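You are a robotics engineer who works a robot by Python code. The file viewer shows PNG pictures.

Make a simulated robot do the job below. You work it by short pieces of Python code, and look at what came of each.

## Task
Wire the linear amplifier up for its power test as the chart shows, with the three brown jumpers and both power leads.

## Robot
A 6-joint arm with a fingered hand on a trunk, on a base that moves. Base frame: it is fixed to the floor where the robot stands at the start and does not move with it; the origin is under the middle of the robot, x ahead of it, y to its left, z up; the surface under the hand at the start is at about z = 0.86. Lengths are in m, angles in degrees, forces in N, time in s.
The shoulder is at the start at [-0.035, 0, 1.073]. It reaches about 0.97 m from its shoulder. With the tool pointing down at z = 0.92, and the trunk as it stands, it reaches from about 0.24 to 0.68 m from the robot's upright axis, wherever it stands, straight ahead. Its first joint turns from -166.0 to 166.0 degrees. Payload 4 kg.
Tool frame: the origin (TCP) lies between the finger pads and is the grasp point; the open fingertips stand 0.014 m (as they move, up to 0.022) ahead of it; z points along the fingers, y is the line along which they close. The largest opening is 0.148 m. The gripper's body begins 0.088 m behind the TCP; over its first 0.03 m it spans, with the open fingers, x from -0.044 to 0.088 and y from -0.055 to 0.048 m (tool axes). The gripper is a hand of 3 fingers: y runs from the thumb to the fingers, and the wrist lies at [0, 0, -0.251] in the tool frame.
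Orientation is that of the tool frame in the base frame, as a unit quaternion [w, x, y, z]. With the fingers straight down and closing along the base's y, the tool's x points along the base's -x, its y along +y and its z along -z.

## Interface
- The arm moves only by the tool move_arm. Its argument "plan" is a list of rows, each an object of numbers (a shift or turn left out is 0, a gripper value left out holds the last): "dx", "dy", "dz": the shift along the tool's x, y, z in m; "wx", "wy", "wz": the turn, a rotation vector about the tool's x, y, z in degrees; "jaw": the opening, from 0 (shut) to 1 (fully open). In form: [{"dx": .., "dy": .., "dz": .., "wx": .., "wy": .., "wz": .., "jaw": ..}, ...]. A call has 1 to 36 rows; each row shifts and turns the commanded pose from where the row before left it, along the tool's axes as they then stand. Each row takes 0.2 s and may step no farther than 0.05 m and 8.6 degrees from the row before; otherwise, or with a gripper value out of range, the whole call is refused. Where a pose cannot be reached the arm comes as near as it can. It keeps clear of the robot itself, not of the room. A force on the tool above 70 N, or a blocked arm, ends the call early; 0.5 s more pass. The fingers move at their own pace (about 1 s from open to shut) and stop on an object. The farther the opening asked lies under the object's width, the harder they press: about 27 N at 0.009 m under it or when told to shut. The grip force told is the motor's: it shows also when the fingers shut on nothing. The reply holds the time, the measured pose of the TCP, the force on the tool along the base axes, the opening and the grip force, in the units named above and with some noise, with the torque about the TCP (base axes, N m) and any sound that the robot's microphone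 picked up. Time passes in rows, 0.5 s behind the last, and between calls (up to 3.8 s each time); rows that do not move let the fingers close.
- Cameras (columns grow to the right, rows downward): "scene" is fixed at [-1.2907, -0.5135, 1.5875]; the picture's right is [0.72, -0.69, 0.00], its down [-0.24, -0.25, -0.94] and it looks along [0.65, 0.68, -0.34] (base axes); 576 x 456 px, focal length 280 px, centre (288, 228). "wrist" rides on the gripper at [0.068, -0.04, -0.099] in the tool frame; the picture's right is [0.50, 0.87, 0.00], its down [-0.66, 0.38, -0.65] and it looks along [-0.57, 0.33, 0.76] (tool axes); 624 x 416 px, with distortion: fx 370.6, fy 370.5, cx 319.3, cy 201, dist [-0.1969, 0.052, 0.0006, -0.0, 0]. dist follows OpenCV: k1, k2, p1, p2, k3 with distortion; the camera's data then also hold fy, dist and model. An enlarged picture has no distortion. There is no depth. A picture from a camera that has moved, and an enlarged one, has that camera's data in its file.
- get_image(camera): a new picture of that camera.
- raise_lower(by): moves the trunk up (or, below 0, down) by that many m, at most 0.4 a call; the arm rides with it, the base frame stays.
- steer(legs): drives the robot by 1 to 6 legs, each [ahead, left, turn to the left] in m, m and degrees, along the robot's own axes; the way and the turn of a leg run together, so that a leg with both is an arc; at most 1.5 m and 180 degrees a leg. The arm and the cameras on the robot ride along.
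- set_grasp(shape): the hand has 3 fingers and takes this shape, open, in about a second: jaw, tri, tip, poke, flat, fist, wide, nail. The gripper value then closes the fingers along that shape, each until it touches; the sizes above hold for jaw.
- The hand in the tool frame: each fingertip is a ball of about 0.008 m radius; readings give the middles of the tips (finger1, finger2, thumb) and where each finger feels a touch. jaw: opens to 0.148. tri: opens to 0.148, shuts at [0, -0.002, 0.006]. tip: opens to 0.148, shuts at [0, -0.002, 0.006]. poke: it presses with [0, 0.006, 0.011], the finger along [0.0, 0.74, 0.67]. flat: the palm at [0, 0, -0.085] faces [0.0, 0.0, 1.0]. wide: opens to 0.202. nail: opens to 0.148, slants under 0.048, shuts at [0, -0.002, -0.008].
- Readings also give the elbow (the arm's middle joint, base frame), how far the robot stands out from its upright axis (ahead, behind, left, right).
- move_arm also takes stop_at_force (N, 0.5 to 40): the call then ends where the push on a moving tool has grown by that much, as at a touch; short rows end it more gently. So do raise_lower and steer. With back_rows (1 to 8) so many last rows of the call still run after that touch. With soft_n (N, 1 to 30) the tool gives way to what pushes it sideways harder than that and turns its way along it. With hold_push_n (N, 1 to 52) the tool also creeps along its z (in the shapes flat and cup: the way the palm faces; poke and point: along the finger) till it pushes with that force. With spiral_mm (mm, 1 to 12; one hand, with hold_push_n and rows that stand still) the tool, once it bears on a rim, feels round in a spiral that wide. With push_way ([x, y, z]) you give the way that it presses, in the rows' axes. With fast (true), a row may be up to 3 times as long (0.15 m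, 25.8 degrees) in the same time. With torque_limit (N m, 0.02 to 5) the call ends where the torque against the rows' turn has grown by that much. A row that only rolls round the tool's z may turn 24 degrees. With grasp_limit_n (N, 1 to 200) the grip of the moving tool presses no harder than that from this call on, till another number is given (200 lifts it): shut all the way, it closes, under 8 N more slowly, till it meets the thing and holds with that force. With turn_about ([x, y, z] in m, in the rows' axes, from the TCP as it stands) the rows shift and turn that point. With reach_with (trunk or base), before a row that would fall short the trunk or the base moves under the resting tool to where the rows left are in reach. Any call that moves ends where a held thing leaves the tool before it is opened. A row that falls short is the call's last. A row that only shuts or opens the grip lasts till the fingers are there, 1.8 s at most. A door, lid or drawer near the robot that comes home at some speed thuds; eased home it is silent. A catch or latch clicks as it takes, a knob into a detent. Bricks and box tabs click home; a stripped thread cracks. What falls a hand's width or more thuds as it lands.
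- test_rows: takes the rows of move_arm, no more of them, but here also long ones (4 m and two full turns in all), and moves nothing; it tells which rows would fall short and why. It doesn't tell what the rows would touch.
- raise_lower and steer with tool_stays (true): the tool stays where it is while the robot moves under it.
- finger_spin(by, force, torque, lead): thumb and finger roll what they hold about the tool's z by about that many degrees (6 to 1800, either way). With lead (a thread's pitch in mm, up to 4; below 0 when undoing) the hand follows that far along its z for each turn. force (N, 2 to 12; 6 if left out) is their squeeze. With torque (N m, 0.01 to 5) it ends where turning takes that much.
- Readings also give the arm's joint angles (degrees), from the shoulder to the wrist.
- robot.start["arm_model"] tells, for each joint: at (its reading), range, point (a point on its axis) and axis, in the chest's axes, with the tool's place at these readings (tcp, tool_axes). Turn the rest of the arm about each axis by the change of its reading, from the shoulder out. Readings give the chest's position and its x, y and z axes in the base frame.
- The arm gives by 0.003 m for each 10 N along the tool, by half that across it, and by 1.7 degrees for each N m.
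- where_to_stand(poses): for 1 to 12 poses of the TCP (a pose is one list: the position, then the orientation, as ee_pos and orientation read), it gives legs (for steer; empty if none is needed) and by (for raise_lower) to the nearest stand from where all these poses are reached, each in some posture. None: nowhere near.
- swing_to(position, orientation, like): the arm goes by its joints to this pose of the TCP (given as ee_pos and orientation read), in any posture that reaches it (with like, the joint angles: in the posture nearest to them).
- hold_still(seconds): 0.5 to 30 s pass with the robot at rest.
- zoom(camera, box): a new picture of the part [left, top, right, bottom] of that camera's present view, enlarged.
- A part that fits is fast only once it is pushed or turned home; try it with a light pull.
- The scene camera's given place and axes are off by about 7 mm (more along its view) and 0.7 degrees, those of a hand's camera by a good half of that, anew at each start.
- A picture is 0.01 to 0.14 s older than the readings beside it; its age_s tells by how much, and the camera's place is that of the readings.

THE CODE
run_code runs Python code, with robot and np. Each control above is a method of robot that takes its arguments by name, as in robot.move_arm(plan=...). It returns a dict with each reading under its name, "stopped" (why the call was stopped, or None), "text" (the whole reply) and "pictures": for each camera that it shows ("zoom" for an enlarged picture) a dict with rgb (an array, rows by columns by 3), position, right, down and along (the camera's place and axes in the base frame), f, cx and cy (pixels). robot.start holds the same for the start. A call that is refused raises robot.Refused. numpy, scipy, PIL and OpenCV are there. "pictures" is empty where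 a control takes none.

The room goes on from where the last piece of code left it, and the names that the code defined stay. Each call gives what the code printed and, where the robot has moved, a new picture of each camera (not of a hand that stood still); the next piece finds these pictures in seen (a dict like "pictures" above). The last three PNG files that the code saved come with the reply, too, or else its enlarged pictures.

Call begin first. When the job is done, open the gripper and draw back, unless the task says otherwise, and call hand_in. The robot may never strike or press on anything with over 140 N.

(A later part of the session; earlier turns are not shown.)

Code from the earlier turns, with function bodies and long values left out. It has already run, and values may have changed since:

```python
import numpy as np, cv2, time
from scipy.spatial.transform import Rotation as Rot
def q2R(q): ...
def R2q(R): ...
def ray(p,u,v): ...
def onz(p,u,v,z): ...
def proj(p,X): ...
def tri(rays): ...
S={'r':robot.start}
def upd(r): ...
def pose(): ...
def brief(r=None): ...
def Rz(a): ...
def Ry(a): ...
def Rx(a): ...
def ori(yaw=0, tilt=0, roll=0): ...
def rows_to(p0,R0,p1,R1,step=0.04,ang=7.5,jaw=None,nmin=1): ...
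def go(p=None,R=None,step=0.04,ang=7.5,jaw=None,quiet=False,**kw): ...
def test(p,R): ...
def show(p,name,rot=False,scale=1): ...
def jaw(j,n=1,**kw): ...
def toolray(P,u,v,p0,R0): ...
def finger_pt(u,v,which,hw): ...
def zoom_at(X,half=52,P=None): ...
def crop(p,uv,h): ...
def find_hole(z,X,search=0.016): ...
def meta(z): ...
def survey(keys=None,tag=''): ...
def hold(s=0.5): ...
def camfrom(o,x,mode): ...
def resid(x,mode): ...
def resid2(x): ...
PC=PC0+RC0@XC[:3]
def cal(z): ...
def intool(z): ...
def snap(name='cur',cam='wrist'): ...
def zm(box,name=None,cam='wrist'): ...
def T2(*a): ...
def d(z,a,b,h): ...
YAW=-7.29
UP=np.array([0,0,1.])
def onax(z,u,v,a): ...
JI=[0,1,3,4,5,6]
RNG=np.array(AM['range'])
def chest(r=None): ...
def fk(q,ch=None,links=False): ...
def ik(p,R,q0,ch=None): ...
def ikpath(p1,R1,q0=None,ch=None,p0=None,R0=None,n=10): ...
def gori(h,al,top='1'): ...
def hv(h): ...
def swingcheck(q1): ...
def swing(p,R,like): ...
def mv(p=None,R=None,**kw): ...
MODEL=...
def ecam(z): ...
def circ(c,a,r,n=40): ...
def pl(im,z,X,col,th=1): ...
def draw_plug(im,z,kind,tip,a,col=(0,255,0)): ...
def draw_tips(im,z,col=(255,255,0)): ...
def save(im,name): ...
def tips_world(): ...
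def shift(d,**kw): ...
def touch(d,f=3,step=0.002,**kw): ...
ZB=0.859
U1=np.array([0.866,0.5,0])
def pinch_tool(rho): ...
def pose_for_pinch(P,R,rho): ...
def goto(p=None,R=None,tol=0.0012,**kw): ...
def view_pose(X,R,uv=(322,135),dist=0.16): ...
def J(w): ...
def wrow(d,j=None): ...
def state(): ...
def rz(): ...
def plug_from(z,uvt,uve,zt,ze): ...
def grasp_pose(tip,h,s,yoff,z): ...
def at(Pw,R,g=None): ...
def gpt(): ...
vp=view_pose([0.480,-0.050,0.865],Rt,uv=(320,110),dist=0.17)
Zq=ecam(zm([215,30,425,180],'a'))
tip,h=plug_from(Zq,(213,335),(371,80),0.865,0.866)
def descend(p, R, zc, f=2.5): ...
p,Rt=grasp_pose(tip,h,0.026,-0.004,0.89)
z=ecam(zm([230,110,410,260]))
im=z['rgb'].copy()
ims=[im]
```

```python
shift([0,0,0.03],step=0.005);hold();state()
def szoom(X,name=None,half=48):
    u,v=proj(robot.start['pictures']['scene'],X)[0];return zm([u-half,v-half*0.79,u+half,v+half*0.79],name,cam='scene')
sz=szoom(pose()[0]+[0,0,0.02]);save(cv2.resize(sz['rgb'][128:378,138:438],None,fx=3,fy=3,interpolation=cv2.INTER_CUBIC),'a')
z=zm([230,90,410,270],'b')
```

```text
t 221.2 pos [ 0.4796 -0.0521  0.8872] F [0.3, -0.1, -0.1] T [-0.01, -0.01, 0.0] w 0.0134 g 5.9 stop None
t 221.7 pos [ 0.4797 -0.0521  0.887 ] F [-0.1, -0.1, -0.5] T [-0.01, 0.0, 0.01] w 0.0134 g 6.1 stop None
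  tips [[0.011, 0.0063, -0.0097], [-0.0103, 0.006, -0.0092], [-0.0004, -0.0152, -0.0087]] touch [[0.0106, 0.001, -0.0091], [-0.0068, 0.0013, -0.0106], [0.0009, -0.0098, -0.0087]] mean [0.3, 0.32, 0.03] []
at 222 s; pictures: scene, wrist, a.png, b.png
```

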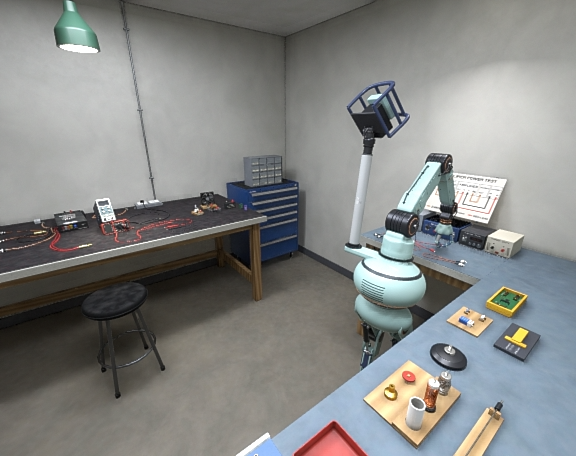

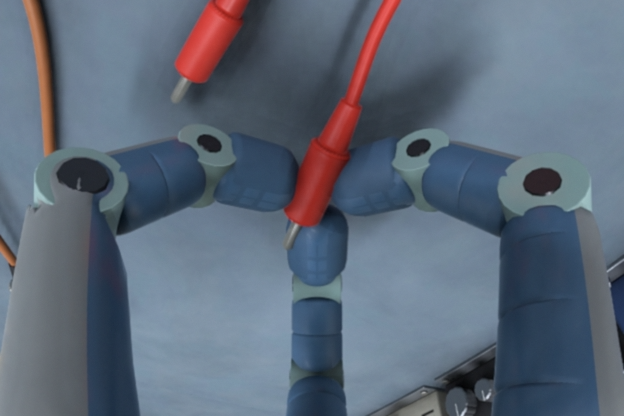

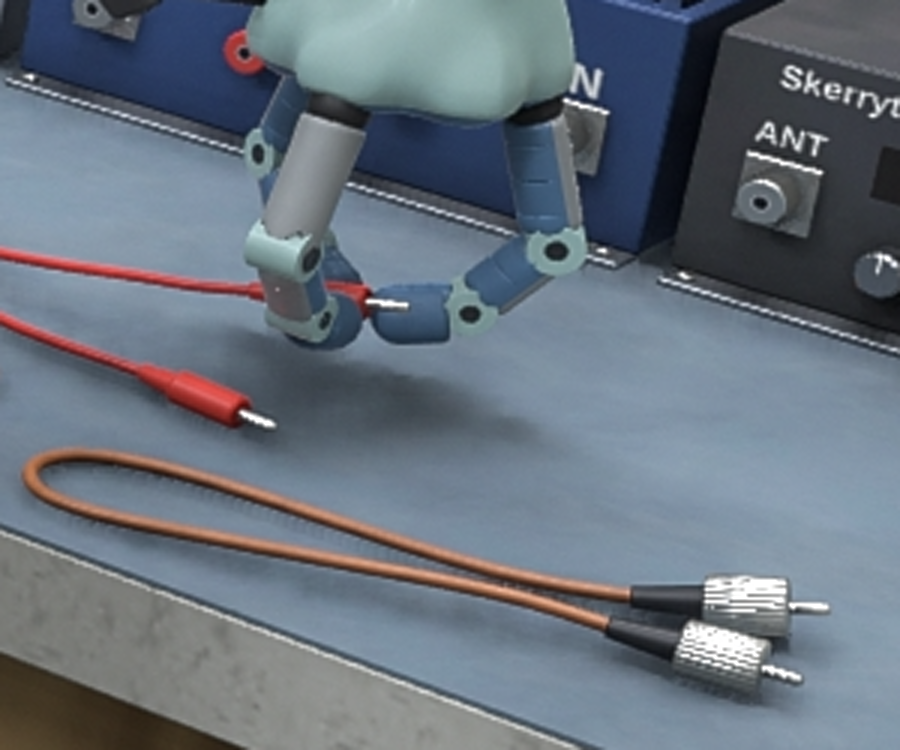

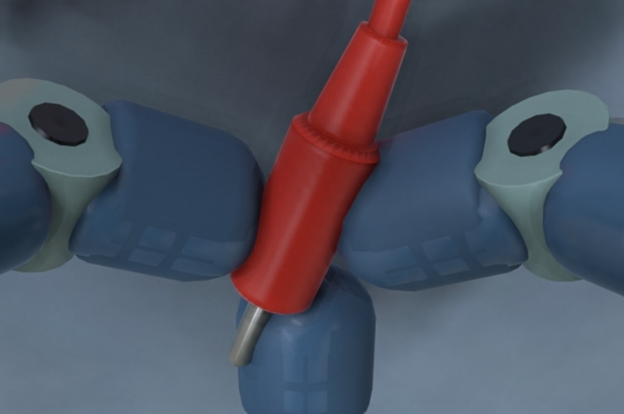

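```python
Rt=ori(-95,0)
mv([0.485,-0.17,0.887],Rt,step=0.012);hold();state()
szoom([0.5,0.2,0.87],'a',half=60)
```

```text
t 224.0 pos [ 0.4824 -0.1724  0.8868] F [-0.3, 0.2, -0.7] T [-0.02, -0.02, 0.02] w 0.0134 g 6.1 stop None
  off by 0.0035 0.11
t 224.5 pos [ 0.4823 -0.1721  0.8868] F [-0.5, -0.1, -0.4] T [-0.03, -0.02, -0.05] w 0.0134 g 6.2 stop None
  tips [[0.011, 0.0063, -0.0097], [-0.0103, 0.0049, -0.0086], [-0.0004, -0.0152, -0.0087]] touch [[0.0106, 0.0011, -0.0097], [-0.0075, 0.0009, -0.0101], [0.0009, -0.0102, -0.009]] mean [0.23, 0.54, -0.58] []
at 225 s; pictures: scene, wrist, a.png
```

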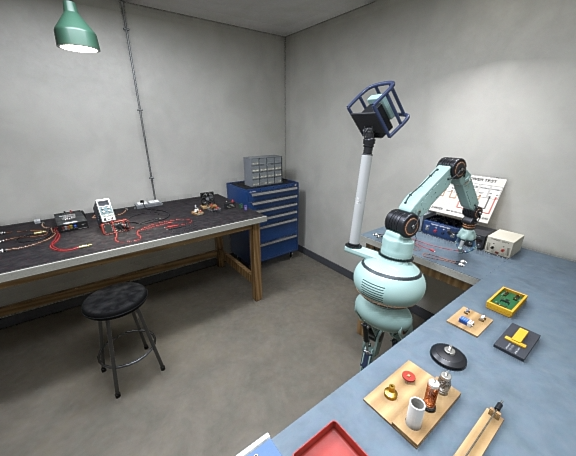

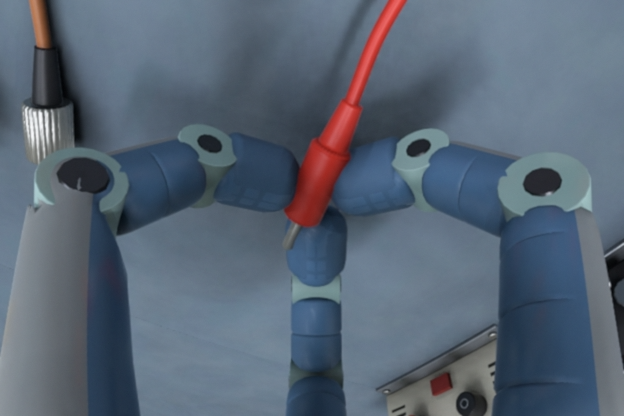

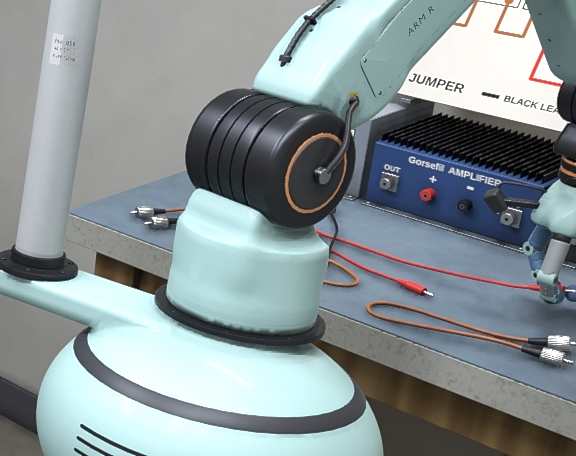

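```python
def putdown(w=0.03,lift=0.04):
    p0,R0=pose();go([p0[0],p0[1],0.866],quiet=True,step=0.01,stop_at_force=3)
    touch([0,0,-0.012],2,step=0.001)
    jaw(J(w),2,grasp_limit_n=200);shift([0,0,lift],quiet=True,step=0.015)
putdown()
upd(robot.set_grasp(shape='jaw'))
mv([0.47,0.0,1.05],ori(-60,-10));goto([0.44,0.13,1.10],ori(-38,-22))
W3=ecam(snap())
```

```text
off by 0.0034 0.11
t 228.3 pos [ 0.4834 -0.1713  0.8581] F [0.4, 0.2, 0.1] T [0.0, 0.0, -0.02] w 0.0133 g 6.3 stop stopped in row 10: the force on the tool changed by as much as was asked; the commanded pose now lies on the row's line, as far along as the tool got
t 233.8 pos [ 0.469  -0.0011  1.0513] F [-0.3, 0.2, 0.2] T [0.02, 0.01, 0.02] w 0.1477 g 0.0 stop None
t 237.7 pos [0.4393 0.1308 1.0987] F [0.3, -0.6, 0.3] T [0.0, -0.01, -0.01] w 0.1477 g 0.0 stop None
at 238 s; pictures: scene, wrist
```

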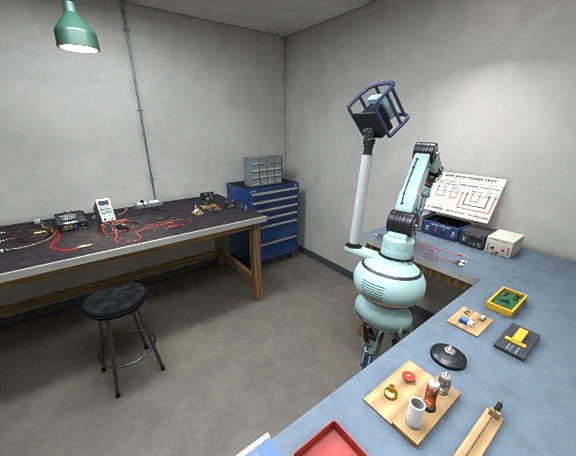

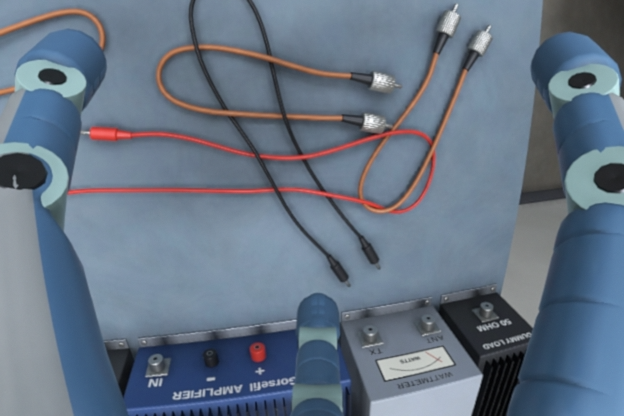

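```python
def to_neg():
    if S['r']['joint angles'][5]<0: return
    mv([0.46,-0.05,1.05],ori(-70,0),quiet=True)
    pt=np.array([0.54,-0.05,1.06]);Rt=gori(-7,40)
    q1,e=ik(pt,Rt,[5,20,0,125,0,-30,60]);swing(pt,Rt,q1)
def to_pos(yaw=-60):
    if S['r']['joint angles'][5]>0: return
    mv([0.54,-0.05,1.06],gori(-7,40),quiet=True)
    pt=np.array([0.46,-0.05,1.05]);Rt=ori(yaw,0)
    q1,e=ik(pt,Rt,[5,20,0,100,0,60,-97-yaw]);swing(pt,Rt,q1)
upd(robot.set_grasp(shape='nail'));jaw(J(0.036))
to_neg()
Rt=gori(-95,52)
mv([0.50,-0.12,1.0],gori(-70,42))
vp=view_pose([0.479,-0.171,0.865],Rt,uv=(320,125),dist=0.17);print(vp)
goto(vp,Rt);print(S['r']['joint angles'])
Zq=ecam(zm([215,40,425,200],'a'))
```

```text
t 244.8 pos [ 0.5411 -0.0508  1.0599] F [0.1, -1.0, -0.5] T [-0.01, 0.01, 0.02] w 0.0367 g 0.1 stop None
[4.3, 11.6, 0.0, 129.9, 6.3, -17.8, 56.4]
t 246.9 pos [ 0.4997 -0.1173  1.0003] F [-0.3, -0.5, 0.8] T [0.02, 0.0, -0.02] w 0.0367 g 0.1 stop None
[ 0.4909 -0.1416  0.9106]
  off by 0.0034 0.47
  off by 0.0046 0.16
t 250.7 pos [ 0.4906 -0.14    0.9108] F [0.4, -1.1, -0.1] T [-0.01, 0.02, -0.03] w 0.0367 g 0.0 stop None
[-1.6, 40.7, 0.0, 99.8, 128.6, -51.9, 15.9]
at 251 s; pictures: scene, wrist, a.png
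```

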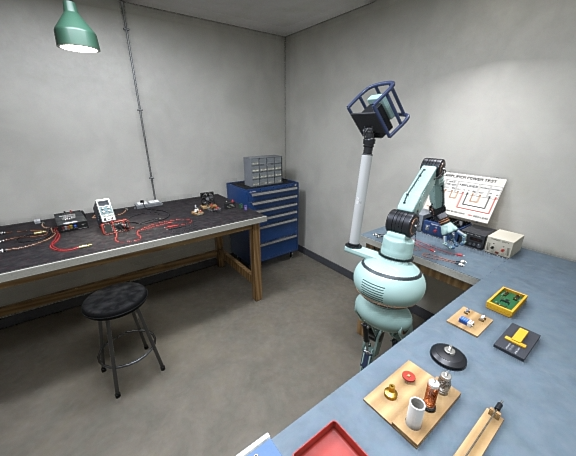

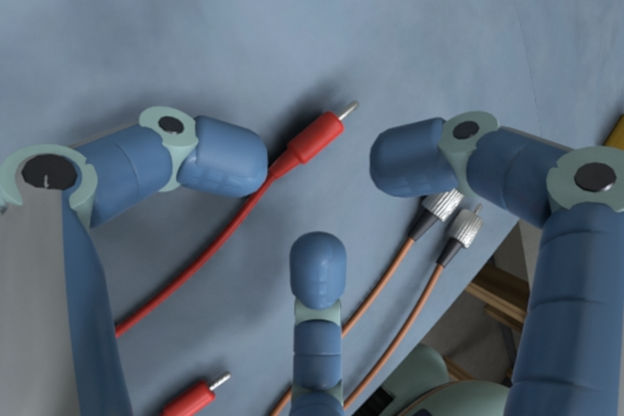

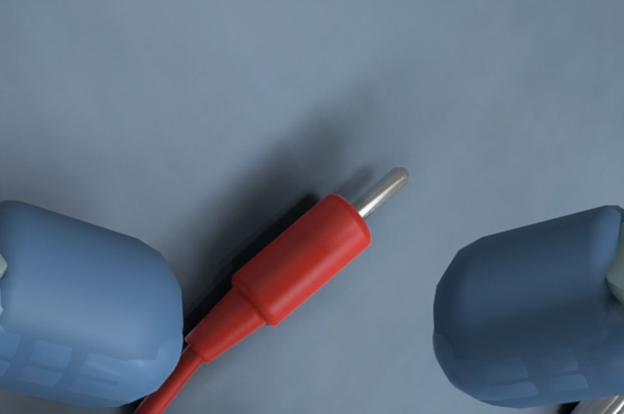

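```python
tip,h=plug_from(Zq,(406,170),(193,352),0.865,0.866)
def npinch(rho): return -0.5*rho*U1+np.array([0,0,-0.0085])
AL=52;Rt=gori(h,AL);P=tip-hv(h)*0.031;P[2]=ZB+0.009
p=P-Rt@npinch(0.017)
jaw(J(0.024));goto(p+UP*0.022,Rt,tol=0.0015)
descend(p,Rt,p[2]+0.001);hold();state();print(tips_world())
z=ecam(zm([230,90,430,260]));im=z['rgb'].copy();draw_plug(im,z,'ban',tip,hv(h));save(im,'a')
```

```text
tip [ 0.472  -0.1919  0.865 ] end [ 0.4805 -0.1375  0.866 ] len 0.055 head -98.9
  off by 0.005 0.24
t 254.3 pos [ 0.4756 -0.1733  0.8886] F [-1.3, -0.1, -0.1] T [-0.03, -0.01, 0.02] w 0.0237 g 0.0 stop None
t 256.9 pos [ 0.4753 -0.1738  0.8707] F [0.2, -0.1, -0.2] T [0.02, 0.0, 0.04] w 0.0237 g 0.1 stop None
t 258.3 pos [ 0.4758 -0.1728  0.8701] F [-0.6, 0.0, 0.5] T [0.03, -0.04, -0.01] w 0.0233 g 0.1 stop stopped in row 4: the force on the tool changed by as much as was asked; the commanded pose now lies on the row's line, as far along as the tool got
  off by 0.0115 0.0
t 258.8 pos [ 0.4758 -0.1728  0.8701] F [-1.3, 0.0, 0.5] T [-0.02, -0.03, -0.01] w 0.0233 g 0.1 stop None
  tips [[0.0169, 0.0096, -0.0087], [-0.0175, 0.01, -0.0072], [0.0, -0.0198, -0.0081]] touch [None, None, [-0.0045, -0.0442, -0.0069]] mean [-0.06, 0.04, 0.75] []
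[[ 0.4742 -0.1827  0.8889]
 [ 0.4606 -0.1577  0.8695]
 [ 0.4948 -0.1629  0.8705]]
at 259 s; pictures: scene, wrist, a.png
```

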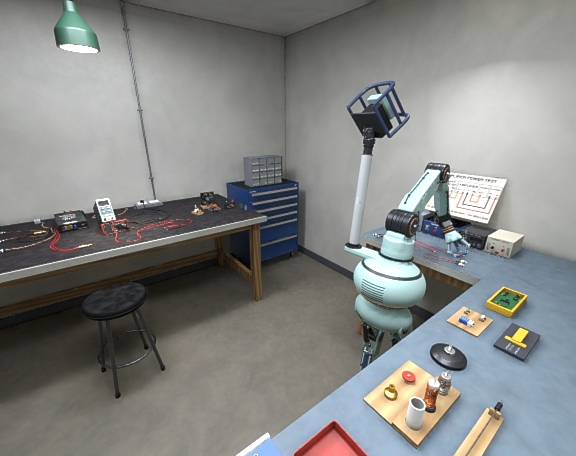

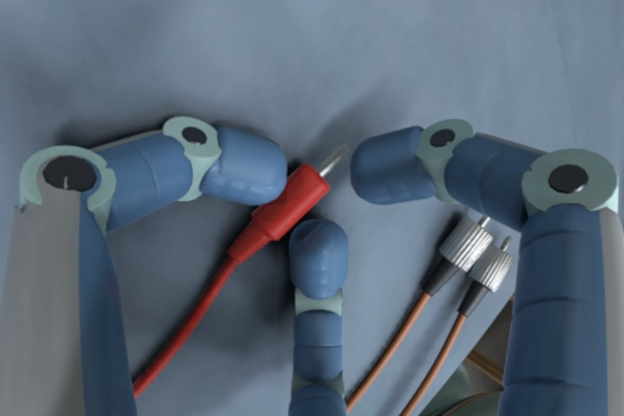

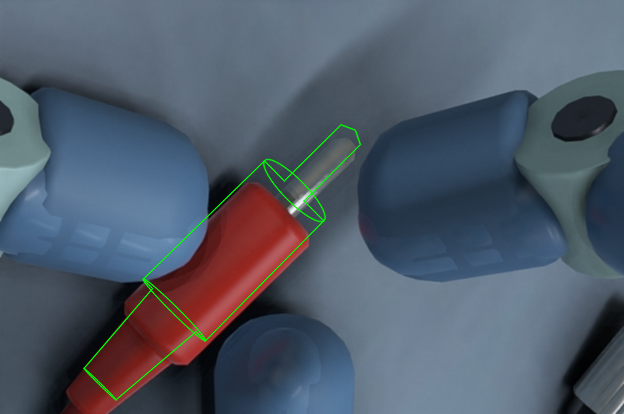

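```python
MODEL['ban']=[(0.001,0.002),(0.014,0.002),(0.014,0.006),(0.040,0.006),(0.040,0.0045),(0.054,0.003)]
tip=onz(z,349,142,0.865);print(tip)
shift([0,0,0.006],quiet=True)
AL=63;Rt=gori(h,AL);P=tip-hv(h)*0.035;P[2]=ZB+0.009
p=P-Rt@npinch(0.016)
descend(p,Rt,p[2]+0.001);hold();state();print(tips_world())
z=ecam(zm([230,90,430,260]));im=z['rgb'].copy();draw_plug(im,z,'ban',tip,hv(h));ims=[im]
upd(robot.move_arm(plan=[dict(jaw=0)]*6,grasp_limit_n=6,hold_push_n=3,push_way=[float(x) for x in Rt.T@-UP]));hold(1);state();print(tips_world())
ims.append(zm([230,90,430,260])['rgb']);save(np.hstack(ims),'a')
```

```text
[ 0.4715 -0.19    0.865 ]
  off by 0.0044 0.3
t 263.0 pos [ 0.4762 -0.1653  0.8698] F [-0.1, 0.2, 0.5] T [0.03, -0.02, 0.02] w 0.0235 g 0.1 stop None
t 264.9 pos [ 0.4738 -0.1663  0.8672] F [0.4, -0.4, 1.6] T [0.01, -0.06, -0.01] w 0.0236 g 0.0 stop stopped in row 7: the force on the tool changed by as much as was asked; the commanded pose now lies on the row's line, as far along as the tool got
  off by 0.0098 0.0
t 265.4 pos [ 0.4738 -0.1663  0.8672] F [0.2, -0.1, 1.8] T [0.01, -0.05, -0.02] w 0.0236 g 0.1 stop None
  tips [[0.0169, 0.0096, -0.0087], [-0.0175, 0.01, -0.0072], [0.0, -0.0198, -0.0081]] touch [None, None, [-0.005, -0.023, -0.0013]] mean [0.24, -0.42, 1.7] []
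[[ 0.4719 -0.1796  0.8837]
 [ 0.4585 -0.1514  0.8691]
 [ 0.4927 -0.1566  0.8699]]
t 268.7 pos [ 0.4738 -0.1655  0.8653] F [-0.2, -1.3, 3.1] T [-0.02, 0.03, -0.03] w 0.0126 g 6.2 stop None
  tips [[0.012, 0.0067, -0.0072], [-0.0128, 0.0059, -0.0086], [-0.0002, -0.0144, -0.0088]] touch [[0.0083, 0.0029, -0.0011], [-0.0096, 0.0001, -0.003], [-0.0055, -0.009, -0.0025]] mean [-0.18, -1.73, 2.61] []
[[ 0.4726 -0.1745  0.8779]
 [ 0.4642 -0.1527  0.8694]
 [ 0.4877 -0.157   0.8698]]
at 269 s; pictures: scene, wrist, a.png
```

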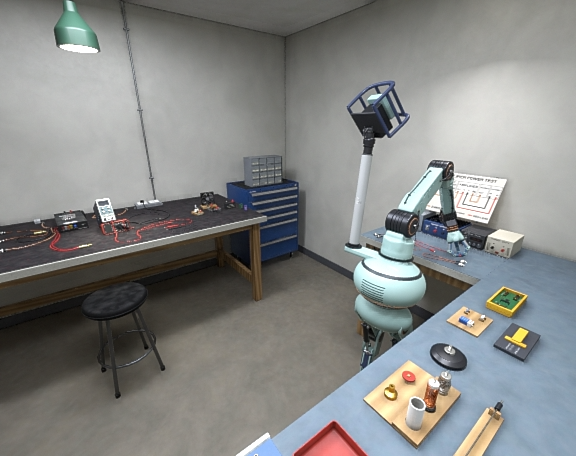

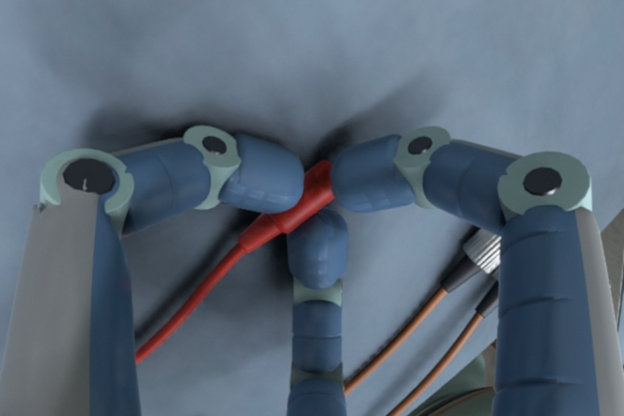

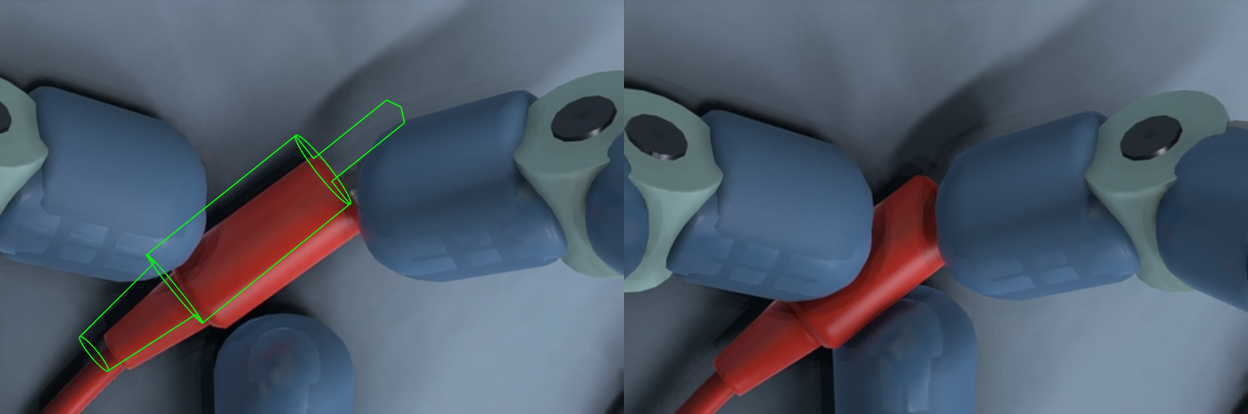

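```python
shift([0,0,0.025],step=0.004,quiet=True);hold();state()
sz=szoom(pose()[0]+[0,0,0.02]);save(cv2.resize(sz['rgb'][128:378,138:438],None,fx=2,fy=2,interpolation=cv2.INTER_CUBIC),'a')
z=zm([230,90,430,260],'b')
```

```text
t 270.9 pos [ 0.4733 -0.1655  0.8891] F [-0.4, -0.6, 0.7] T [-0.06, -0.02, -0.01] w 0.0115 g 4.1 stop None
  tips [[0.0102, 0.0063, -0.0085], [-0.0128, 0.0069, -0.0092], [0.0006, -0.0134, -0.0079]] touch [[0.0062, 0.0027, -0.002], [-0.0102, 0.0002, -0.0039], [-0.0049, -0.0099, -0.0035]] mean [0.27, 0.14, -0.05] []
at 271 s; pictures: scene, wrist, a.png, b.png
```

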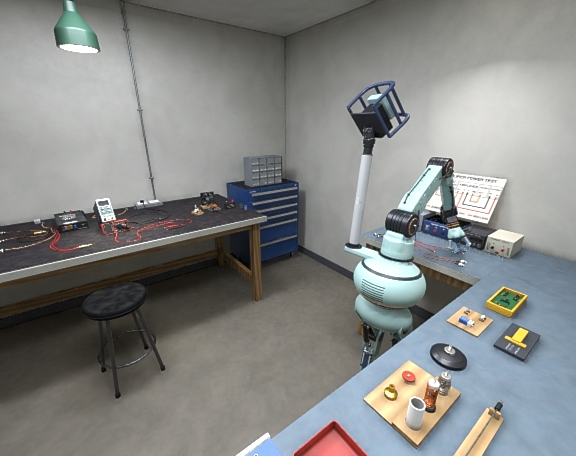

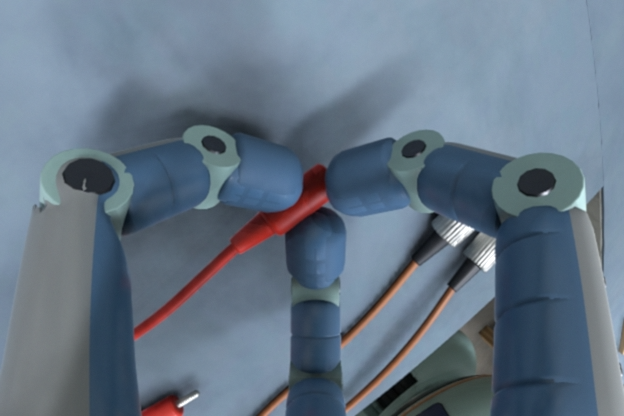

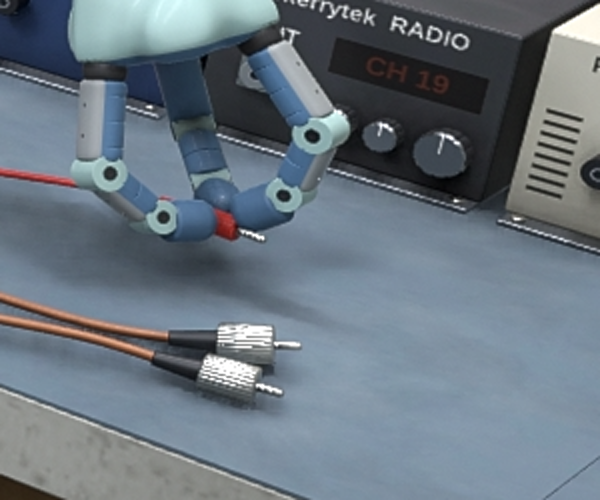

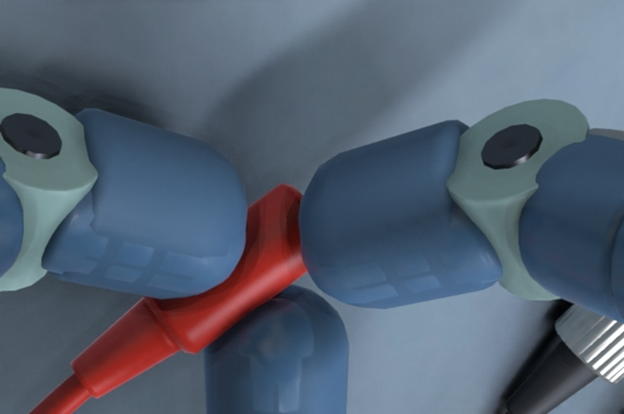

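```python
ims=[]
for g in (10,16,25):
    upd(robot.move_arm(plan=[dict(jaw=0)]*4,grasp_limit_n=g));hold(1);state()
    sz=szoom(pose()[0]+[0,0,0.02]);ims.append(np.hstack([zm([230,90,430,260])['rgb'],cv2.resize(sz['rgb'][160:330,190:390],(488,414),interpolation=cv2.INTER_CUBIC)]))
    if not S['r'].get('touch') or S['r']['width']<0.004: break
save(np.vstack(ims),'a')
```

```text
t 272.9 pos [ 0.4733 -0.1655  0.8891] F [-0.4, 0.1, -0.2] T [-0.05, -0.01, -0.02] w 0.0114 g 7.0 stop None
  tips [[0.0104, 0.0049, -0.0075], [-0.0128, 0.0069, -0.0092], [0.0006, -0.0134, -0.0079]] touch [[0.0055, 0.0023, -0.0021], [-0.0099, -0.0002, -0.0035], [-0.005, -0.0092, -0.0028]] mean [0.19, 0.1, 0.0] []
t 274.8 pos [ 0.4733 -0.1655  0.889 ] F [-0.2, 0.0, 0.2] T [0.0, -0.01, 0.0] w 0.0112 g 11.4 stop None
  tips [[0.0106, 0.0052, -0.0089], [-0.0128, 0.0069, -0.0092], [0.0006, -0.0134, -0.0079]] touch [[0.0057, 0.0022, -0.0027], [-0.0097, -0.0005, -0.0025], [-0.0049, -0.0086, -0.002]] mean [-0.04, -0.02, -0.46] []
t 276.8 pos [ 0.4733 -0.1655  0.8891] F [0.0, -0.4, -1.1] T [-0.01, 0.0, 0.02] w 0.0106 g 17.7 stop None
  tips [[0.0091, 0.0054, -0.0078], [-0.0128, 0.0069, -0.0092], [0.0006, -0.0134, -0.0079]] touch [[0.006, 0.0015, -0.0021], [-0.0097, -0.0001, -0.0028], [-0.0051, -0.0095, -0.0026]] mean [0.09, 0.13, -0.08] []
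at 277 s; pictures: scene, wrist, a.png
```

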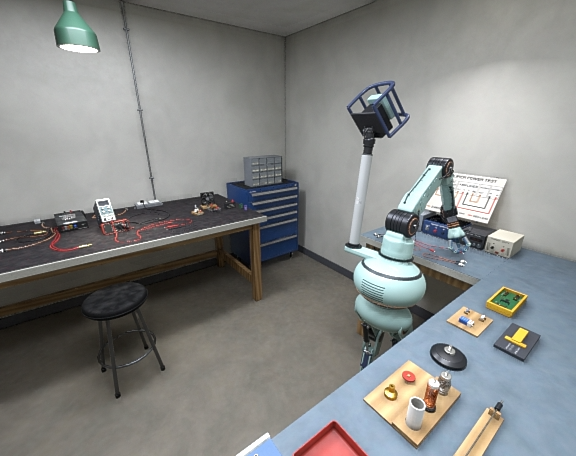

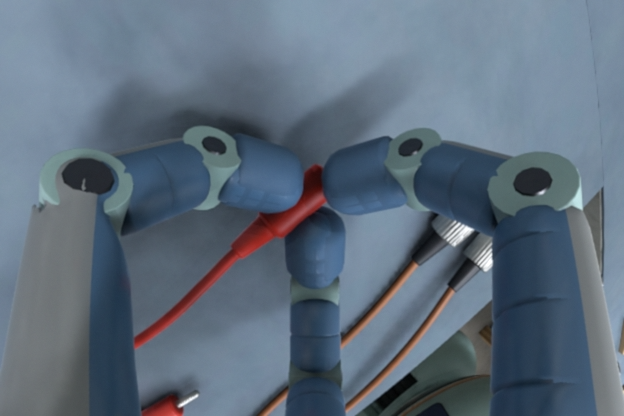

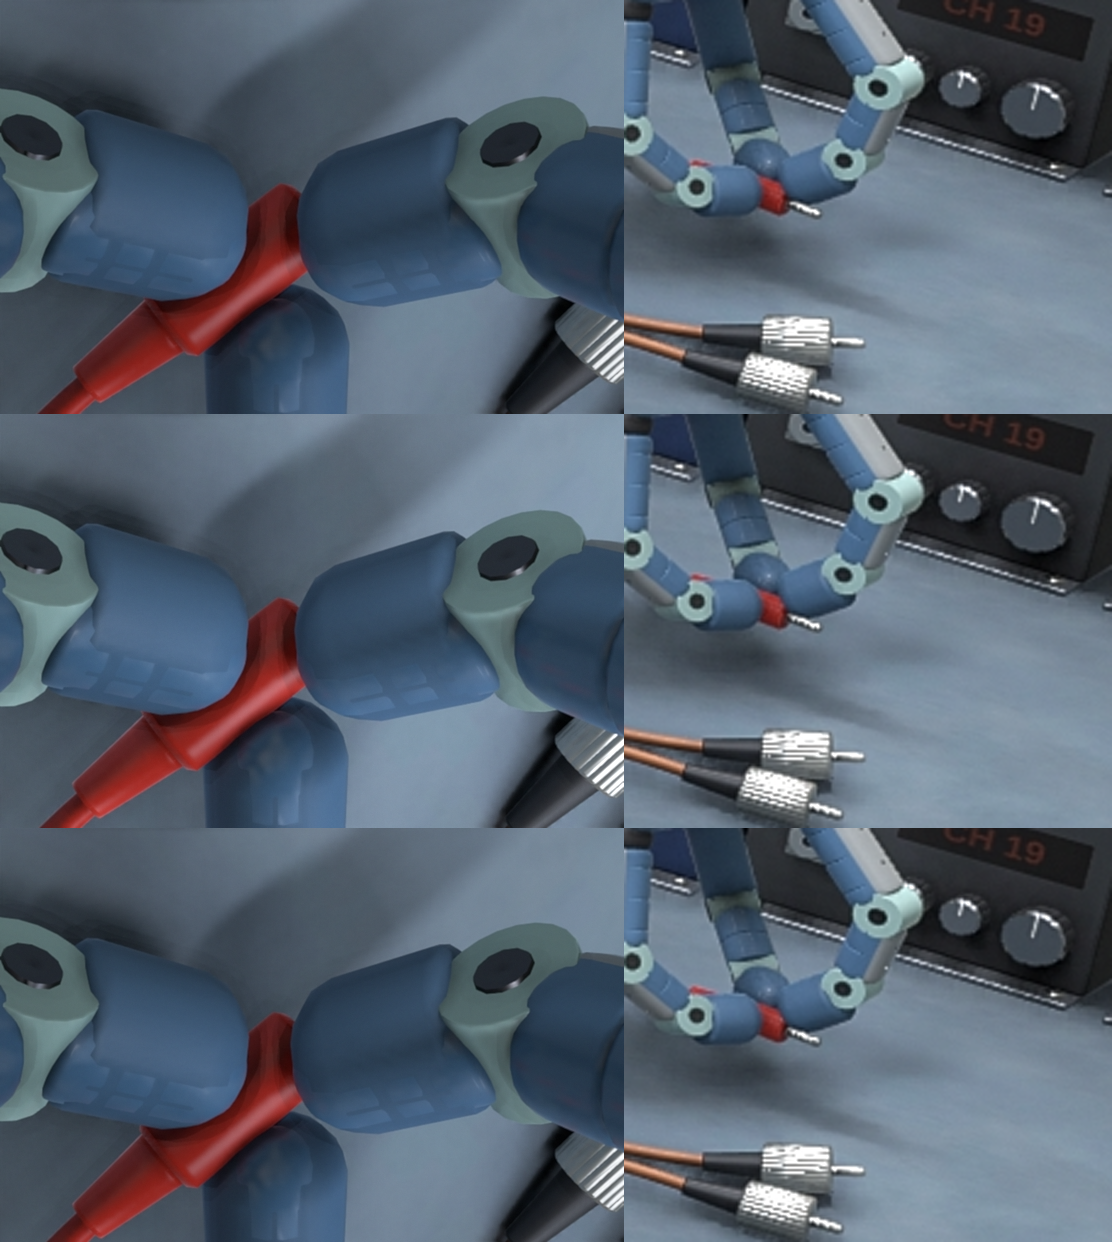

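```python
zt=intool(zm([215,110,395,270]))
im=zt['rgb'].copy()
V1=np.array([-0.5,0.866,0]);ZT=np.array([0,0,1.])
def adir(al,yw=0): 
    a=U1*np.sin(np.radians(al))+ZT*np.cos(np.radians(al));return a*np.cos(np.radians(yw))+V1*np.sin(np.radians(yw))
a=adir(58);c=-0.0075*U1+[0,0,-0.004]
draw_plug(im,zt,'ban',c+a*0.033,a)
for t in S['r']['fingertips']: pl(im,zt,circ(np.array(t),np.array(t)-PC,0.008),(255,255,0))
for t in S['r']['touch']: cv2.circle(im,tuple(int(x) for x in proj(zt,np.array(t))[0]),3,(255,0,255),-1)
save(cv2.resize(np.vstack([zt['rgb'],im]),None,fx=1.4,fy=1.4,interpolation=cv2.INTER_CUBIC),'a')
```

```text
at 277 s; pictures: a.png
```

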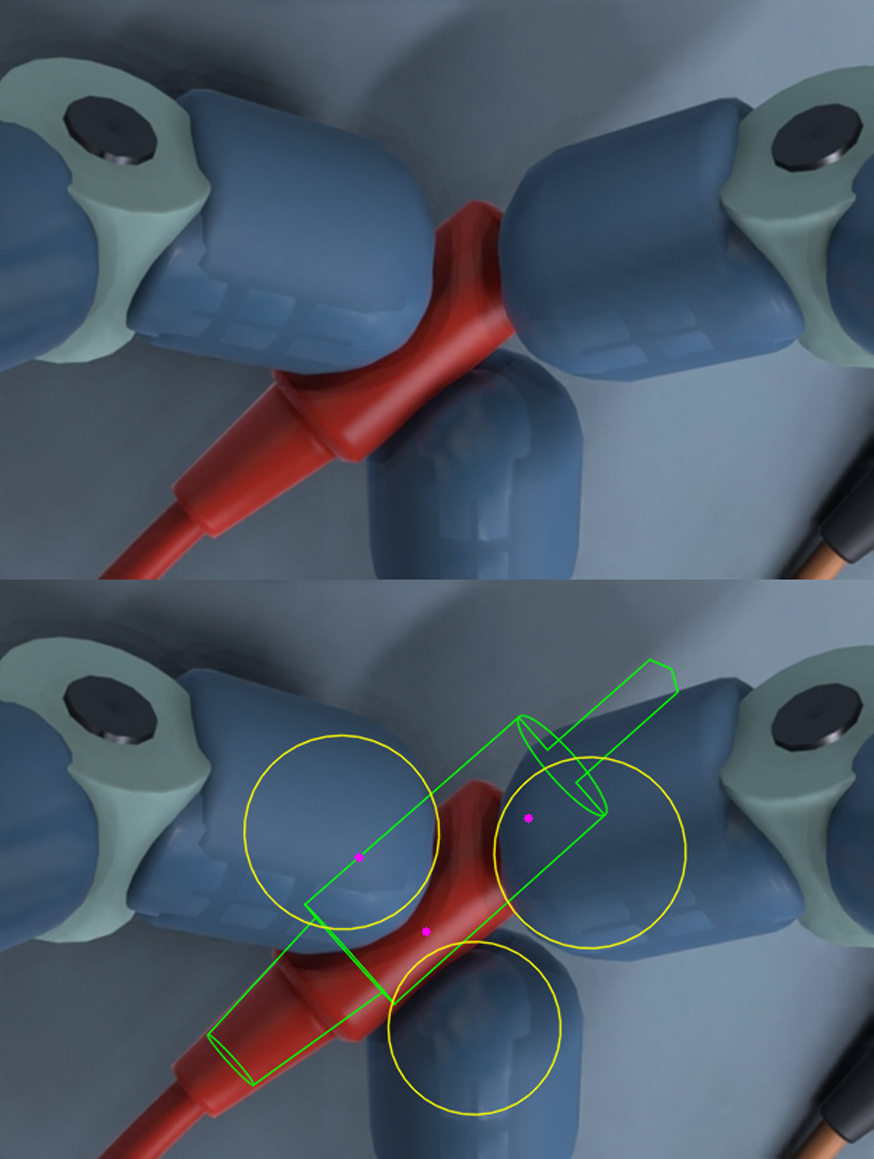

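```python
def sync(): S['cmd']=pose()
def cmd(): return S['cmd'][0].copy(),S['cmd'][1].copy()
def go(p=None,R=None,step=0.03,ang=6,jaw=None,quiet=True,**kw):
    p0,R0=cmd()
    p1=p0 if p is None else np.array(p,float); R1=R0 if R is None else R
    rows=rows_to(p0,R0,p1,R1,step,ang,jaw)
    for i in range(0,len(rows),36):
        r=upd(robot.move_arm(plan=rows[i:i+36],**kw))
        if r['stopped']: break
    pe,Re=pose()
    if r['stopped']:
        d=p1-p0;L=np.linalg.norm(d)
        if L>1e-6 and Rot.from_matrix(R0.T@R1).magnitude()<0.01: S['cmd']=(p0+d/L*np.clip((pe-p0)@d/L,0,L),R0)
        else: sync()
        print('  stop:',r['stopped'][:70],pe,r['contact_force'])
    else:
        S['cmd']=(p1,R1)
        e=np.linalg.norm(pe-p1);ea=np.degrees(Rot.from_matrix(Re.T@R1).magnitude())
        if e>0.006 or ea>1.5: print('  off by',pe-p1,round(ea,2))
        if not quiet: brief(r)
    return r
def mv(p=None,R=None,**kw):
    p0,R0=cmd();p1=p0 if p is None else np.array(p,float);R1=R0 if R is None else R
    if np.linalg.norm(p1-p0)>0.03 or Rot.from_matrix(R0.T@R1).magnitude()>0.15:
        qs,e=ikpath(p1,R1,n=10)
        dq=np.abs(np.diff(np.vstack([S['r']['joint angles'],qs]),axis=0)).max()
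        bad=e>1 or np.any(qs[:,JI]<RNG[JI,0]+2) or np.any(qs[:,JI]>RNG[JI,1]-2) or np.abs(qs[:,5]).min()<6 or dq>45
        if bad: print(qs.round(0),e);raise RuntimeError('path doubtful')
    return go(p1,R1,**kw)
def shift(d,**kw): return go(cmd()[0]+np.array(d,float),None,**kw)
def swing(p,R,like):
    r=upd(robot.swing_to(position=[float(x) for x in p],orientation=R2q(R),like=[float(x) for x in like]));hold();sync();return r
def look(box,name=None):
    hold();sync();return ecam(zm(box,name))
sync()
for al in (58,60,63):
    for hh,pp in [(-60,[0.50,-0.29,0.88]),(-30,[0.52,-0.30,0.88]),(YAW,[0.60,-0.33,0.90]),(YAW,[0.61,-0.28,0.90]),(YAW,[0.63,-0.12,0.90]),(YAW,[0.64,-0.05,0.90]),(YAW,[0.65,0.06,0.90]),(YAW,[0.67,0.18,0.90]),(YAW,[0.69,0.33,0.90])]:
        if al==60:
            q,e=ik(np.array(pp),gori(hh,al),[0,45,0,90,0,-20,60]);q2,e2=ik(np.array(pp),gori(hh,al),[0,45,0,90,0,30,60]);print(hh,pp,q.round(0),round(e,1),q2.round(0))
print(S['r']['joint angles'])
```

```text
-60 [0.5, -0.29, 0.88] [ 22.  40.   0. 107. 103. -17.  -8.] 0.0 [ 22.  40.   0. 107. -77.  17. 172.]
-30 [0.52, -0.3, 0.88] [ 29.  40.   0. 107. -42.  -3. 105.] 0.0 [ 29.  40.   0. 107. -42.  -3. 105.]
-7.29 [0.6, -0.33, 0.9] [  32.   47.    0.   85. -133.  -21.  175.] 0.0 [32. 47.  0. 85. 47. 21. -5.]
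-7.29 [0.61, -0.28, 0.9] [  28.   45.    0.   89. -132.  -17.  177.] 0.0 [28. 45.  0. 89. 48. 17. -3.]
-7.29 [0.63, -0.12, 0.9] [11. 41.  0. 97. 28.  6. 30.] 0.0 [11. 41.  0. 97. 28.  6. 30.]
-7.29 [0.64, -0.05, 0.9] [  4.  41.   0.  97. -15.   6.  78.] 0.0 [  4.  41.   0.  97. -15.   6.  78.]
-7.29 [0.65, 0.06, 0.9] [ -8.  42.   0.  94. -45.  12. 117.] 0.0 [ -8.  42.   0.  94. -45.  12. 117.]
-7.29 [0.67, 0.18, 0.9] [-19.  48.   0.  81. -42.  22. 122.] 0.0 [-19.  48.   0.  81. -42.  22. 122.]
-7.29 [0.69, 0.33, 0.9] [-31.  62.   0.  53. 146. -40. -60.] 0.0 [-31.  62.   0.  53. -34.  40. 120.]
[6.2, 39.3, 0.0, 101.9, 139.2, -42.1, 5.8]
at 277 s; pictures: none, as the robot has not moved
```

```python
def chest_at(dz):
    z=1.15+dz;x=-0.0475+0.23*dz;pit=6.1-51*dz
    return np.array([x,0,z]),Ry(pit)
for dz in (-0.15,-0.24):
  ch=chest_at(dz);print(dz)
  for hh,al,pp in [(-90,63,[0.48,-0.2,0.87]),(-60,63,[0.50,-0.29,0.87]),(-30,63,[0.52,-0.30,0.87]),(-30,63,[0.48,-0.05,0.87]),(-7,63,[0.48,-0.1,0.87]),(-7,63,[0.5,0.2,0.87]),(20,63,[0.63,0.16,0.87]),(69,63,[0.44,0.23,0.87]),(YAW,55,[0.60,-0.33,0.90]),(YAW,55,[0.63,-0.12,0.90]),(YAW,55,[0.64,-0.05,0.90]),(YAW,55,[0.65,0.06,0.90]),(YAW,55,[0.67,0.18,0.90]),(YAW,55,[0.69,0.33,0.90])]:
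    q,e=ik(np.array(pp),gori(hh,al),[0,25,0,90,0,30,70],ch)
    if q[5]<0: q[5]*=-1;s=np.sign(q[4]);q[4]-=180*s;q[6]+=180*s
    print('  ',hh,al,pp,q.round(0),round(e,1))
```

```text
-0.15
   -90 63 [0.48, -0.2, 0.87] [ 10.  21.   0.  94. -32.  51. 161.] 0.0
   -60 63 [0.5, -0.29, 0.87] [ 23.  21.   0.  95. -22.  31. 116.] 0.0
   -30 63 [0.52, -0.3, 0.87] [29. 22.  0. 95. 13. 24. 53.] 0.0
   -30 63 [0.48, -0.05, 0.87] [ -1.   8.   0. 116. -38.  23. 124.] 0.0
   -7 63 [0.48, -0.1, 0.87] [ 13.   8.   0. 117.  20.  15.  38.] 0.0
   -7 63 [0.5, 0.2, 0.87] [-28.  16.   0. 105. -44.  30. 128.] 0.0
   20 63 [0.63, 0.16, 0.87] [-13.  28.   0.  81.   2.  31.  51.] 0.0
   69 63 [0.44, 0.23, 0.87] [-17.  13.   0. 109.  34.  33. -20.] 0.0
   -7.29 55 [0.6, -0.33, 0.9] [34. 31.  0. 78. 40. 33.  8.] 0.0
   -7.29 55 [0.63, -0.12, 0.9] [12. 22.  0. 91. 13. 20. 46.] 0.0
   -7.29 55 [0.64, -0.05, 0.9] [ 4. 22.  0. 90. -4. 19. 68.] 0.0
   -7.29 55 [0.65, 0.06, 0.9] [ -9.  24.   0.  87. -27.  24.  96.] 0.0
   -7.29 55 [0.67, 0.18, 0.9] [-20.  32.   0.  73. -35.  35. 110.] 0.0
   -7.29 55 [0.69, 0.33, 0.9] [-32.  50.   0.  40. -35.  54. 111.] 0.0
-0.24
   -90 63 [0.48, -0.2, 0.87] [ 10.  14.   0.  82. -26.  64. 151.] 0.0
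   -60 63 [0.5, -0.29, 0.87] [ 24.  13.   0.  85. -13.  45. 106.] 0.0
   -30 63 [0.52, -0.3, 0.87] [31. 14.  0. 84. 13. 39. 55.] 0.0
   -30 63 [0.48, -0.05, 0.87] [ -1.  -2.   0. 106. -24.  36. 108.] 0.0
   -7 63 [0.48, -0.1, 0.87] [ 14.  -2.   0. 107.  13.  31.  46.] 0.0
   -7 63 [0.5, 0.2, 0.87] [-30.   8.   0.  95. -35.  43. 116.] 0.0
   20 63 [0.63, 0.16, 0.87] [-13.  22.   0.  68.  -1.  45.  52.] 0.0
   69 63 [0.44, 0.23, 0.87] [-18.   4.   0.  99.  23.  45.  -7.] 0.0
   -7.29 55 [0.6, -0.33, 0.9] [35. 25.  0. 65. 34. 46. 19.] 0.0
   -7.29 55 [0.63, -0.12, 0.9] [12. 15.  0. 78. 10. 34. 50.] 0.0
   -7.29 55 [0.64, -0.05, 0.9] [ 4. 15.  0. 78. -2. 34. 65.] 0.0
   -7.29 55 [0.65, 0.06, 0.9] [ -9.  17.   0.  74. -19.  38.  87.] 0.0
   -7.29 55 [0.67, 0.18, 0.9] [-21.  27.   0.  58. -29.  48.  99.] 0.0
   -7.29 55 [0.69, 0.33, 0.9] [-33.  53.   0.  12. -32.  70.  99.] 13.2
at 277 s; pictures: none, as the robot has not moved
```

```python
def setdown(w=0.028,lift=0.04,f=2):
    touch([0,0,-0.05],f,step=0.002)
    jaw(J(w),3,grasp_limit_n=200);shift([0,0,lift],step=0.012)
mv([0.50,-0.30,0.888],gori(-72,62),step=0.012);hold();state();print(S['r']['joint angles'])
setdown()
mv([0.50,-0.15,1.0],gori(-70,42));mv([0.54,-0.05,1.08],gori(-7,40))
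pt=np.array([0.50,-0.05,1.10]);Rt=gori(-7,65)
q1,e=ik(pt,Rt,[5,10,0,110,0,25,60]);print(q1);swing(pt,Rt,q1)
r=upd(robot.raise_lower(by=-0.10));print(r['text'])
```

```text
t 280.2 pos [ 0.5019 -0.3002  0.8886] F [-0.2, 0.0, 0.3] T [0.02, -0.01, -0.01] w 0.0107 g 16.9 stop None
  tips [[0.0089, 0.0051, -0.0089], [-0.0131, 0.005, -0.0096], [0.0009, -0.0141, -0.0093]] touch [[0.0048, 0.0009, -0.0021], [-0.01, 0.0004, -0.0036], [-0.005, -0.0085, -0.0035]] mean [0.33, 0.19, -0.34] []
[21.5, 40.5, 0.0, 100.9, 125.9, -23.4, -20.4]
  stop: stopped in row 13: the force on the tool changed by as much as was ask [ 0.5013 -0.2987  0.8668] [-0.4, 0.8, 0.7]
[  5.316    5.8066   0.     115.4687  -0.4681  27.6459  62.2069]
t: 293.6
ee_pos: [0.4996, -0.0499, 1.0012]
orientation: [0.068, 0.956, 0.196, 0.206]
contact_force: [0.4, 0.2, -0.9]
wrist_torque: [-0.01, 0.03, 0.01]
width: 0.0278
grip_force: 0.0
shape: nail
fingertips: [[0.0198, 0.0112, -0.0077], [-0.0192, 0.0106, -0.0078], [0.0001, -0.0229, -0.0083]]
joint angles: [5.5, 4.0, 0.0, 111.0, 1.0, 29.6, 60.9]
elbow: [0.0905, -0.0043, 1.3963]
trunk travel left (down, up): [-0.195, 0.122]
robot x, y, heading: [-0.0015, -0.0023, 0.4]
stands out: [0.551, 0.309, 0.355, 0.26]
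chest position: [-0.0671, -0.0005, 1.0497]
chest axes: [[0.9835, 0.0, -0.1809], [0.0, 1.0, 0.0], [0.1809, 0.0, 0.9835]]
at 294 s; pictures: scene, wrist
```

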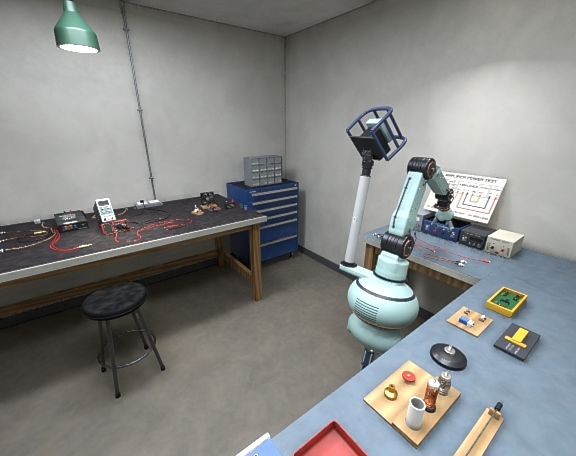

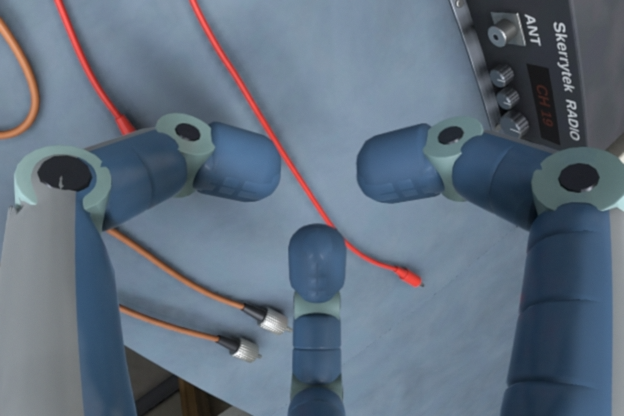

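```python
sync();Wc=ecam(snap());tip0,h0=plug_from(Wc,(425,287),(393,268),0.865,0.866)
r=upd(robot.raise_lower(by=-0.06,tool_stays=True));hold();sync();print(r['chest position'],r['stopped'],r['joint angles'])
jaw(J(0.036))
def view_plug(tip,h,al=63,s=0.028,name='a'):
    Rt=gori(h,al);vp=view_pose(np.array([tip[0],tip[1],ZB+0.006])-hv(h)*s,Rt,uv=(320,122),dist=0.165)
    p0,R0=cmd()
    if np.linalg.norm((vp-p0)[:2])>0.05: mv([vp[0],vp[1],max(p0[2],vp[2]+0.02)],Rt)
    mv(vp,Rt);z=look([215,40,425,200],name);print(S['r']['joint angles']);return z
Zq=view_plug(tip0,h0)
```

```text
tip [ 0.5021 -0.3269  0.865 ] end [ 0.4921 -0.2662  0.866 ] len 0.0615 head -80.6
[-0.0666, -0.0015, 0.9942] None [5.8, -0.8, 0.0, 106.0, 1.2, 38.3, 60.6]
[19.0, 21.0, 0.0, 90.3, -27.3, 48.1, 139.0]
at 301 s; pictures: scene, wrist, a.png
```

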